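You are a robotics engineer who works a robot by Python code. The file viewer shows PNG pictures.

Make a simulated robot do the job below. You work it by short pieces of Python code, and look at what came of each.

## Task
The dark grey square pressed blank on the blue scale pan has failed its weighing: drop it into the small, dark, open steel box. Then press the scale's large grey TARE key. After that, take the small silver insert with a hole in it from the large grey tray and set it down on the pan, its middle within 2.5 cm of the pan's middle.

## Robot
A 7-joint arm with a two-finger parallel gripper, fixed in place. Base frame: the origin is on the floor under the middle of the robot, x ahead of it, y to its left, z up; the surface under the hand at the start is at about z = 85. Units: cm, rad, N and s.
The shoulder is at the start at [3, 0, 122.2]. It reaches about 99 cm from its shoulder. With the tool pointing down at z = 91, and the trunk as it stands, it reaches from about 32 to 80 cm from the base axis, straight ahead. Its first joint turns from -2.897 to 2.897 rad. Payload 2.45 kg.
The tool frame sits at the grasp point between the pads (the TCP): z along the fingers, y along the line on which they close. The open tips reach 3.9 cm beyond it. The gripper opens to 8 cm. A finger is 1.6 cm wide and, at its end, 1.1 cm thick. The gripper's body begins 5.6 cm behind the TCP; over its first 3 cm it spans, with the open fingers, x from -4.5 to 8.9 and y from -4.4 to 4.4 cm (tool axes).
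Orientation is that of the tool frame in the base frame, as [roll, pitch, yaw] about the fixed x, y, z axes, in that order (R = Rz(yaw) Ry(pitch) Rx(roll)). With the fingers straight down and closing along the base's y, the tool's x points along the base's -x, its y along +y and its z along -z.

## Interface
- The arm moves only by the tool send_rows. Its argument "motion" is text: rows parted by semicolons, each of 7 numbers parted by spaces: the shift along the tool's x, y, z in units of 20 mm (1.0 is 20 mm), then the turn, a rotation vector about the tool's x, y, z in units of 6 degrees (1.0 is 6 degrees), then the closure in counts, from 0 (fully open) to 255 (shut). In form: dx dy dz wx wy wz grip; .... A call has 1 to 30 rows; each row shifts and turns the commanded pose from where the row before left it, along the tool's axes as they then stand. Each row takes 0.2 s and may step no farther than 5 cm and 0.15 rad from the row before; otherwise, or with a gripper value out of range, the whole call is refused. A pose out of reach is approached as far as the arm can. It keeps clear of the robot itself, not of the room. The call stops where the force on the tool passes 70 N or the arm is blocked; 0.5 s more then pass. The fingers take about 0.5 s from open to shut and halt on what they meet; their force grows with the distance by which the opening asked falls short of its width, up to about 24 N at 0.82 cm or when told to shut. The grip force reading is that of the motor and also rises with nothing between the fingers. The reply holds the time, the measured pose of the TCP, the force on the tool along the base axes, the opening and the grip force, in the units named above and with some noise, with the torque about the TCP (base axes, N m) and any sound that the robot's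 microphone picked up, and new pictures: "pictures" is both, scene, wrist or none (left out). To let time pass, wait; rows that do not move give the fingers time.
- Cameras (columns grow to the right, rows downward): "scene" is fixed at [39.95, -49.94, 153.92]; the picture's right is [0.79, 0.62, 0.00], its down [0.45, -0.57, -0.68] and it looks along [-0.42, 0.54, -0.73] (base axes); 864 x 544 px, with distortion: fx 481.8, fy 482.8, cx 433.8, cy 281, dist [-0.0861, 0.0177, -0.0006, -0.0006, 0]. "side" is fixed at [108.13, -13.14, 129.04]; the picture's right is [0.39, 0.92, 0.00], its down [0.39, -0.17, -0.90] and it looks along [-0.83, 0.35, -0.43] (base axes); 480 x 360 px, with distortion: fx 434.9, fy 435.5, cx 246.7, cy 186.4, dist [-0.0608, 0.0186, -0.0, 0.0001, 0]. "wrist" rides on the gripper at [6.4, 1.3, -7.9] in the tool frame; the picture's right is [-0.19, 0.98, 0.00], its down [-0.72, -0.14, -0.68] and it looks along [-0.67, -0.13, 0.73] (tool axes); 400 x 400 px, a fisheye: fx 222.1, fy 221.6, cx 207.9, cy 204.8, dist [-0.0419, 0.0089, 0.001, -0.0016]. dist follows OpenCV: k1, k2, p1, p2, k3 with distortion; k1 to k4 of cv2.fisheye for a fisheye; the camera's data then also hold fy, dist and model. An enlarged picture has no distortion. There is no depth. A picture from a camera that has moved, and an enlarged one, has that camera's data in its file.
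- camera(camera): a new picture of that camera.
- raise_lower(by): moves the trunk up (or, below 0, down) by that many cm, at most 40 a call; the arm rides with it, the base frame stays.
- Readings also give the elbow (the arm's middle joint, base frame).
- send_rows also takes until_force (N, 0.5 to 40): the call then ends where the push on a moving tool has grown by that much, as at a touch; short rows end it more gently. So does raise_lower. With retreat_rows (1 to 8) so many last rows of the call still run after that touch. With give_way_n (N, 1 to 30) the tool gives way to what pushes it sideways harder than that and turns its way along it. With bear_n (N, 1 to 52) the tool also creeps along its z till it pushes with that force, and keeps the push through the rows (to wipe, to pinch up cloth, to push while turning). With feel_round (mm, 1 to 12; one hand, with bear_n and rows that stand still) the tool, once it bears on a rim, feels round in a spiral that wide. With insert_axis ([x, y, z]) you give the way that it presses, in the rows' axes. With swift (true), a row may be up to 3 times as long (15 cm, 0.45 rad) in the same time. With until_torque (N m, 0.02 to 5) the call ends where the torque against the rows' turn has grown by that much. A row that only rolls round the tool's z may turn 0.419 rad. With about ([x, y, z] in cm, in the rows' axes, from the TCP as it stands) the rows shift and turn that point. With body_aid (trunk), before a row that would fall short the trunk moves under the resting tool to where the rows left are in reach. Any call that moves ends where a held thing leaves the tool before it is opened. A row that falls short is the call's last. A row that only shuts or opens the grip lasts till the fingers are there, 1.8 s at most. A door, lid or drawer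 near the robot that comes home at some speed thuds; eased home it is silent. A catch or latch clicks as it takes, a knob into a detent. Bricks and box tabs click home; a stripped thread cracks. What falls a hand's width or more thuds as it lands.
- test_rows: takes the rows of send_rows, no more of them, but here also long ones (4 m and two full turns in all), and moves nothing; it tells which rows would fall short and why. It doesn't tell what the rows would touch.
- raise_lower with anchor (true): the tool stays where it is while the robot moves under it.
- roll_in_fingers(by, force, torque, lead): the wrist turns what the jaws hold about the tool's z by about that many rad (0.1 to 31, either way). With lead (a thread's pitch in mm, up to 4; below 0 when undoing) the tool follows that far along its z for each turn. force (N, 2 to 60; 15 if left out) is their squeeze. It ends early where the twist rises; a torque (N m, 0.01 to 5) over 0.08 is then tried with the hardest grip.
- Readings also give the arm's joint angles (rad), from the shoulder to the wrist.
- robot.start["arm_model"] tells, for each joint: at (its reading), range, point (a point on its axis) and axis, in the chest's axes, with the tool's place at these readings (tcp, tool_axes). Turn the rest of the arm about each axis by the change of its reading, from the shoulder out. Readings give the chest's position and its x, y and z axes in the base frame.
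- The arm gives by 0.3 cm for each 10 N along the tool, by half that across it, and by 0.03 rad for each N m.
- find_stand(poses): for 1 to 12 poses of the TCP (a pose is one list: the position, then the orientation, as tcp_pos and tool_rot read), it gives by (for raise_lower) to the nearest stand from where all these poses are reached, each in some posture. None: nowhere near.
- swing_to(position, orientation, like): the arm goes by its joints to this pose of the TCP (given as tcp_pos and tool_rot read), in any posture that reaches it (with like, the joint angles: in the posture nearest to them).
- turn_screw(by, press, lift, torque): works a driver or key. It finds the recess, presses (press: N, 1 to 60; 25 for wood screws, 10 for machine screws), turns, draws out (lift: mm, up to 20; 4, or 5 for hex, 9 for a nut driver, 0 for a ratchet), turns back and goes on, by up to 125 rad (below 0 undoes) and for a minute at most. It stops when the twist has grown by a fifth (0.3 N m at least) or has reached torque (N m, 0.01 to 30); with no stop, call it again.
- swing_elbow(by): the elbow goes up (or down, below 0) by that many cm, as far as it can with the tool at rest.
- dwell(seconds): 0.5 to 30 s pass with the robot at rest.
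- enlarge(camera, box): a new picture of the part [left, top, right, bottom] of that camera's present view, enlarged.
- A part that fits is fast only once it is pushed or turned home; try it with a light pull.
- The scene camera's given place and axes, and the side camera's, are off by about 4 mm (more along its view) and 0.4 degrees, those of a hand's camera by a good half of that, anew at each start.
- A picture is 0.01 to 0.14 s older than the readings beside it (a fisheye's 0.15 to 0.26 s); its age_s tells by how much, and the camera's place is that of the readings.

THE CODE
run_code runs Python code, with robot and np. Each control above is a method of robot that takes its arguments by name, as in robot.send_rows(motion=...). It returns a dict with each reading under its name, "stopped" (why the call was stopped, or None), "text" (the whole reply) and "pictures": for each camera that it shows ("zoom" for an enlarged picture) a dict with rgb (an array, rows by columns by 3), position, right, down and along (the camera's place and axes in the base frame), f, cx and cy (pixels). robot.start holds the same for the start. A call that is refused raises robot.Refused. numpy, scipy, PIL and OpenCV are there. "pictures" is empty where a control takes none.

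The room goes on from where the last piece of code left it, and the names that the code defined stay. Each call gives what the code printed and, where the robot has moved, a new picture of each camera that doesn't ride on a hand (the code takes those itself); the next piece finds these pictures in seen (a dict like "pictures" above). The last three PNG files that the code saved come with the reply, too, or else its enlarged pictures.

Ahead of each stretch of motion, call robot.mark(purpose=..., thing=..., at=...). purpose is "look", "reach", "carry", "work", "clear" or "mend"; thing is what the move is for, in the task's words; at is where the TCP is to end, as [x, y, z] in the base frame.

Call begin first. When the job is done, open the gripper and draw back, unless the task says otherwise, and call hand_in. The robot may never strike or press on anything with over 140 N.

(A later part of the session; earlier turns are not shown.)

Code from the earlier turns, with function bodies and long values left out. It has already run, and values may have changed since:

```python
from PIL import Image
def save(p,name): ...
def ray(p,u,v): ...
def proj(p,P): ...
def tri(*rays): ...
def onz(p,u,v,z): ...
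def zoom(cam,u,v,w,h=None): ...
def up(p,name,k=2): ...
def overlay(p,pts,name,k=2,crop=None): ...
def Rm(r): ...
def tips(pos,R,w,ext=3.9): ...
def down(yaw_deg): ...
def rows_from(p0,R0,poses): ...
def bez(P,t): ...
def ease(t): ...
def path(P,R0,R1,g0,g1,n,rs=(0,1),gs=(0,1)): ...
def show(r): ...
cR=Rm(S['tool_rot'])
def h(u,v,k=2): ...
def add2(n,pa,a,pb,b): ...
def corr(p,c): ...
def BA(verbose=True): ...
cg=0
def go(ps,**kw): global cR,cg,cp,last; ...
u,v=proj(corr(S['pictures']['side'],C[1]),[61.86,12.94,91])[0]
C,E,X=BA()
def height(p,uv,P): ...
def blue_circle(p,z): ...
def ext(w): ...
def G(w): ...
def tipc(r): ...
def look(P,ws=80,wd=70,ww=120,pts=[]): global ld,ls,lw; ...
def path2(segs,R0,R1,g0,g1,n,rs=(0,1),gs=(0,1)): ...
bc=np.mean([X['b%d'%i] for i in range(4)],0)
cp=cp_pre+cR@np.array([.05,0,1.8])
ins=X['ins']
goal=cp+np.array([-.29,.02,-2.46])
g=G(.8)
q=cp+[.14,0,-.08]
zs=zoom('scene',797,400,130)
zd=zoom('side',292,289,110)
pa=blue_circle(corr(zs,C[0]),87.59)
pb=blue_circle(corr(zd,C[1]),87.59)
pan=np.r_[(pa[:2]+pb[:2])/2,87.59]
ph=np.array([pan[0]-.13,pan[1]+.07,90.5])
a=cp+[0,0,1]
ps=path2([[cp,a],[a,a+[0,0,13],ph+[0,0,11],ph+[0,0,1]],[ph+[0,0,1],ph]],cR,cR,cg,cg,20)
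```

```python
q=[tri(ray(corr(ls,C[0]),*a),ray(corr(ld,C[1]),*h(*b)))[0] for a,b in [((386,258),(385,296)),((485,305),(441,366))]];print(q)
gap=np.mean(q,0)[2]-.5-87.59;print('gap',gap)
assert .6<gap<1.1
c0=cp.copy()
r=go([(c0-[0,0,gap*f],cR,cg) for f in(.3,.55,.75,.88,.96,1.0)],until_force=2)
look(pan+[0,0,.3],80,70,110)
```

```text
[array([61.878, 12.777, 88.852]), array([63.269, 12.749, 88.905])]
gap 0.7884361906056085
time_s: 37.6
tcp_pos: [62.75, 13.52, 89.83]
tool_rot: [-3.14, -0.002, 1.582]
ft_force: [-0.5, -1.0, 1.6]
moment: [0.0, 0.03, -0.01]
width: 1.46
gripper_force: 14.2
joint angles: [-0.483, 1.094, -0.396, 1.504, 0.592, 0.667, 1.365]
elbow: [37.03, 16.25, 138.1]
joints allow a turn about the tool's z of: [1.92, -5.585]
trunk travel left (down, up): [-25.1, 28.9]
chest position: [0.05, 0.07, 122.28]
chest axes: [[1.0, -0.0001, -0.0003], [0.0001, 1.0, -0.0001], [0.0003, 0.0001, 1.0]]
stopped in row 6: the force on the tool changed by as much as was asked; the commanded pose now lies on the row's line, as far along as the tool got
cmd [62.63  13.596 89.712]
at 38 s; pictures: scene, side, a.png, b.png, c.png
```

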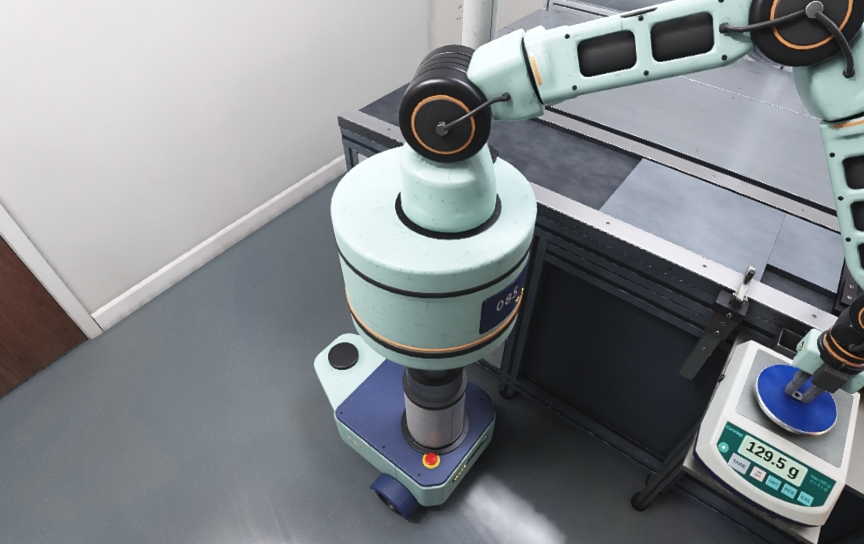

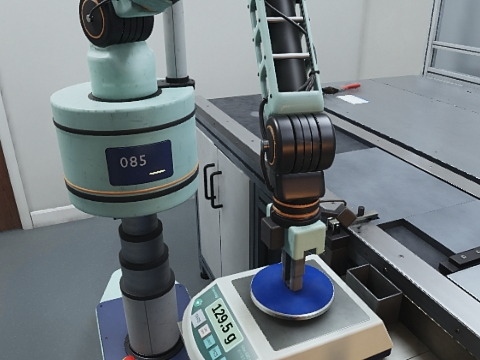

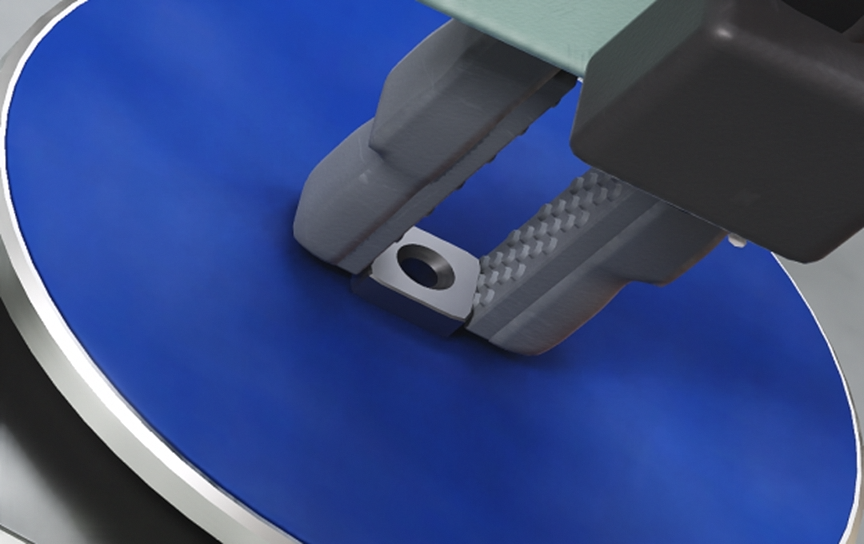

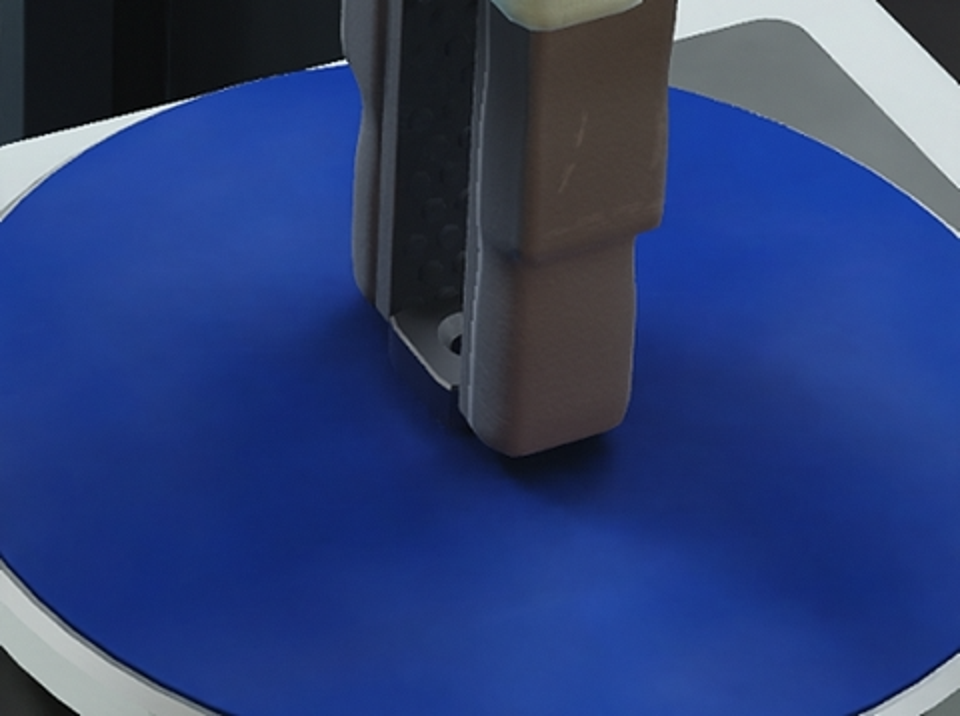

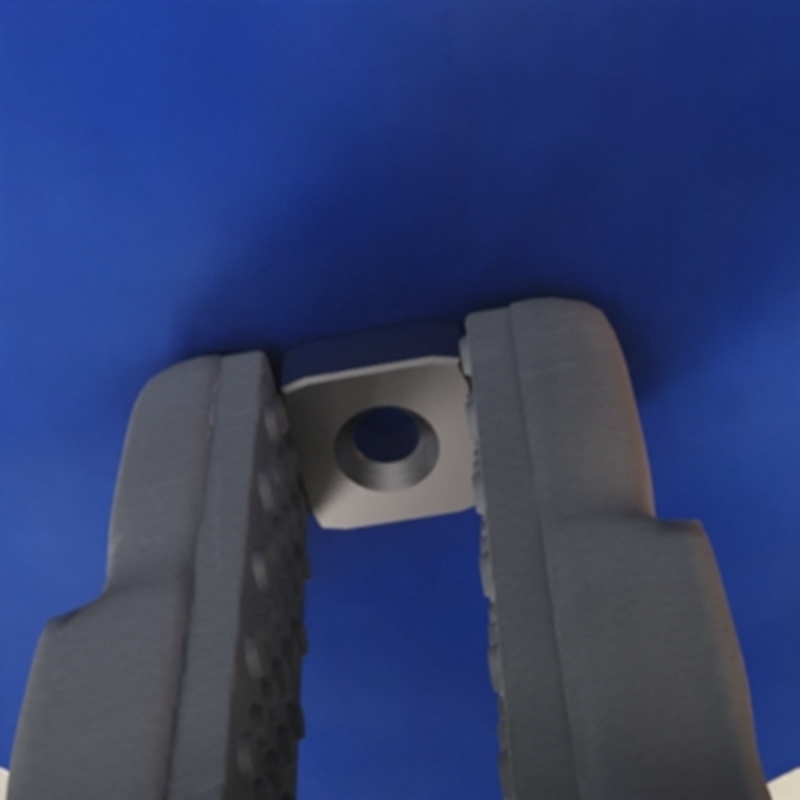

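```python
end=np.array([62.5,18.5,107.5])
robot.mark(purpose='clear',thing='small silver insert',at=list(end))
g=G(2.0)
ps=[(cp,cR,g),(cp,cR,g)]+path2([[cp,cp+[0,0,2]],[cp+[0,0,2],cp+[0,0,9],end]],cR,cR,g,0,10,gs=(.4,.9))
r=go(ps)
ls=zoom('scene',790,420,146,146);ld=zoom('side',280,300,190)
w=robot.camera(camera='wrist')['pictures']['wrist'];u,v=proj(corr(w,C[2]),bc-[0,0,4])[0];print(u,v)
lw=zoom('wrist',u,max(v,50),100)
save(ls,'a.png');up(ld,'b.png');up(lw,'c.png')
```

```text
time_s: 40.8
tcp_pos: [62.45, 18.44, 107.66]
tool_rot: [3.14, -0.003, 1.583]
ft_force: [-0.7, 0.1, 0.4]
moment: [0.03, 0.0, -0.01]
width: 7.98
gripper_force: 0.1
joint angles: [-0.63, 0.824, -0.517, 1.504, 0.469, 0.937, 1.529]
elbow: [29.82, 17.26, 147.41]
joints allow a turn about the tool's z of: [1.745, -5.585]
trunk travel left (down, up): [-25.1, 28.9]
chest position: [0.06, 0.07, 122.28]
chest axes: [[1.0, -0.0001, -0.0004], [0.0001, 1.0, -0.0001], [0.0004, 0.0001, 1.0]]
cmd [ 62.5  18.5 107.5]
Traceback (most recent call last):
  File "code24", line 6, in <module>
    ls=zoom('scene',790,420,146,146);ld=zoom('side',280,300,190)
                                        ~~~~^^^^^^^^^^^^^^^^^^^^
  File "code2", line 35, in zoom
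    return robot.enlarge(camera=cam,box=[int(u-w/2),int(v-h/2),int(u+w/2),int(v+h/2)])['pictures']['zoom']
           ~~~~~~~~~~~~~^^^^^^^^^^^^^^^^^^^^^^^^^^^^^^^^^^^^^^^^^^^^^^^^^^^^^^^^^^^^^^
Refused: 371 is not a number from 0 to 360
at 41 s; pictures: scene, side, 104_zoom.png
```

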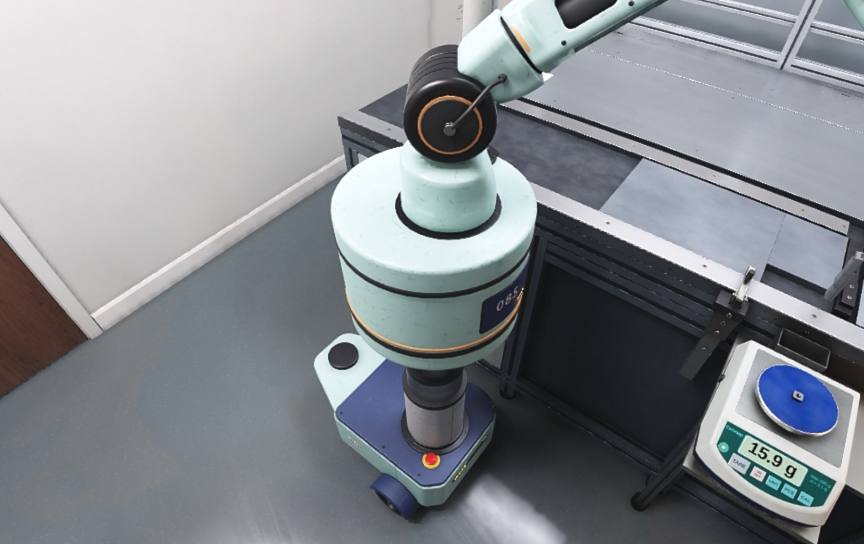

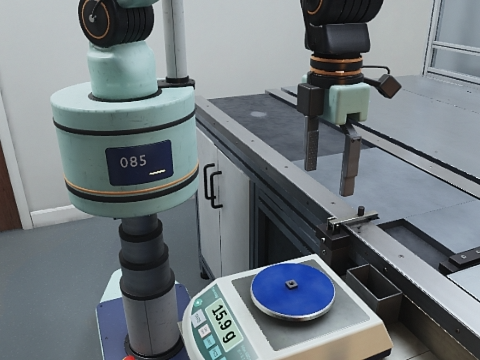

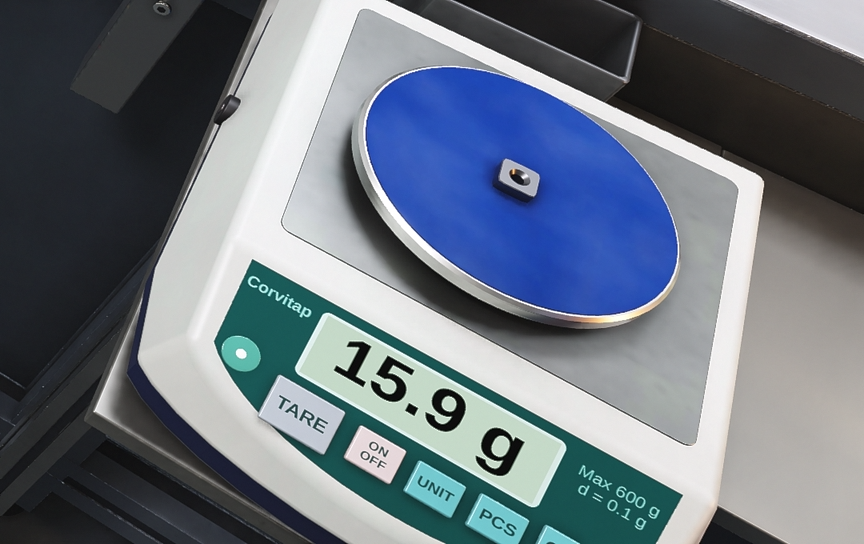

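```python
P=onz(corr(ls,C[0]),519,177,88.1);print(P,pan,np.linalg.norm((P-pan)[:2]),blue_circle(corr(ls,C[0]),87.59))
w=robot.camera(camera='wrist')['pictures']['wrist'];u,v=proj(corr(w,C[2]),bc-[0,0,4])[0];print(u,v)
lw=zoom('wrist',u,max(v,46),90)
up(w,'a.png');up(lw,'b.png')
Image.fromarray((255*(np.asarray(lw['rgb'])/255.)**.5).astype(np.uint8)).resize((800,800),Image.BICUBIC).save('c.png')
```

```text
[62.761 13.446 88.1  ] [62.76  13.526 87.59 ] 0.08019244318091699 [62.932 13.523  6.095]
200.66102720196005 21.30481046857645
at 41 s; pictures: a.png, b.png, c.png
```

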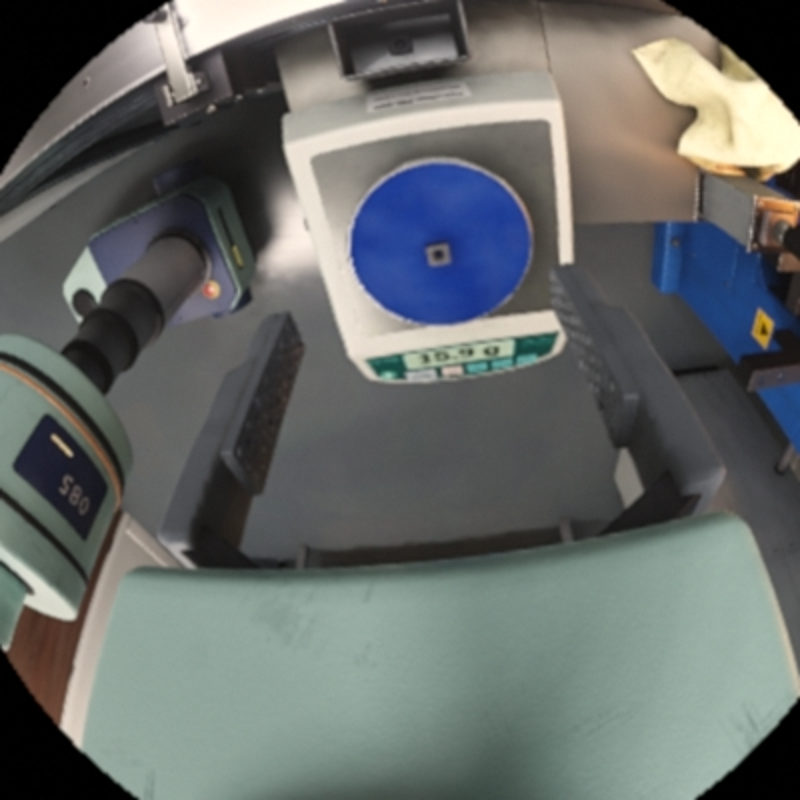

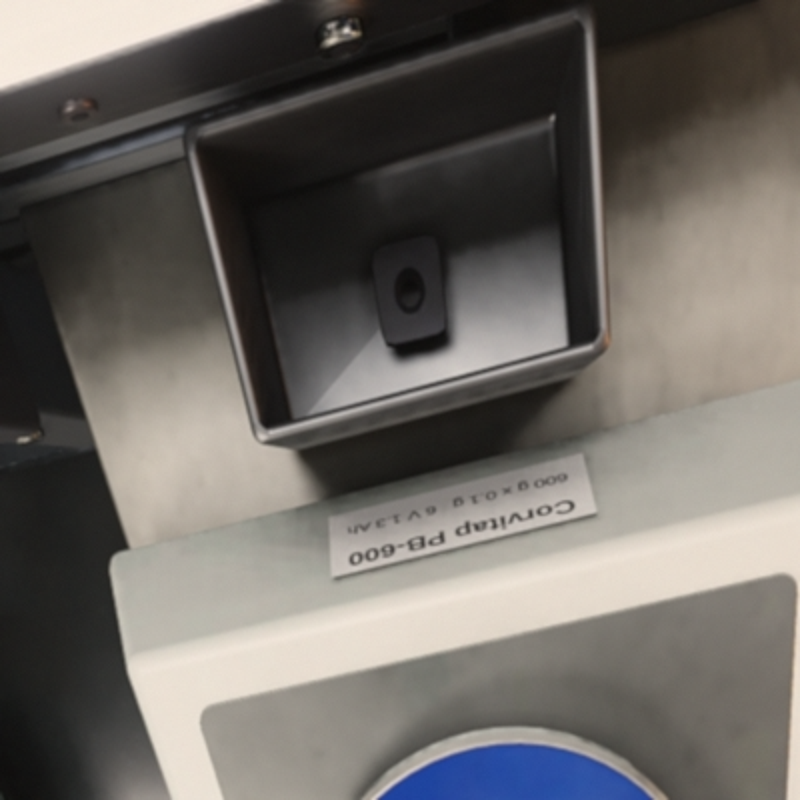

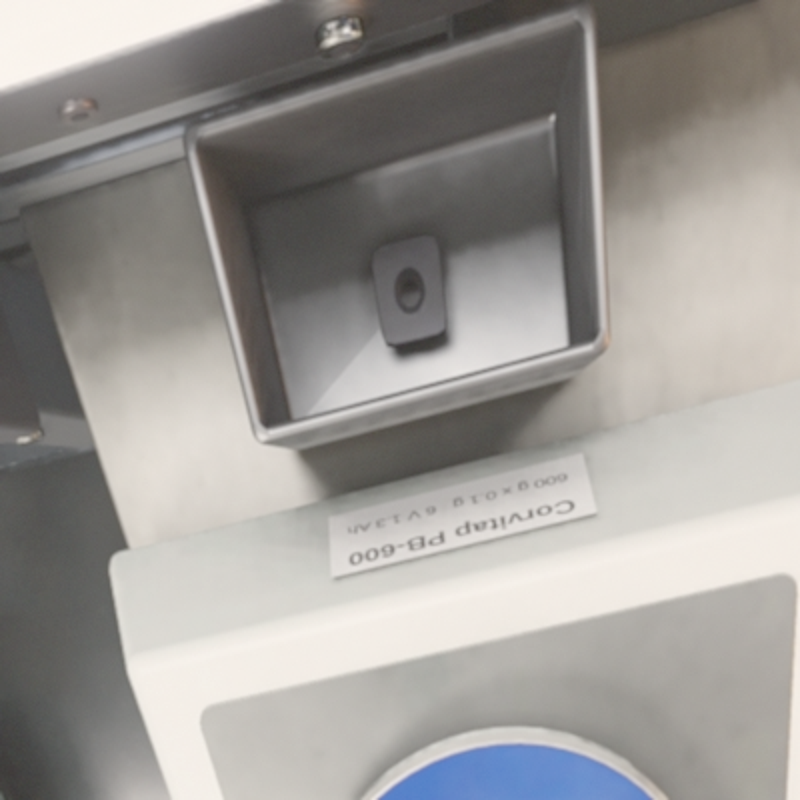

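Request:
hand_in()

```text
Handed in.
```

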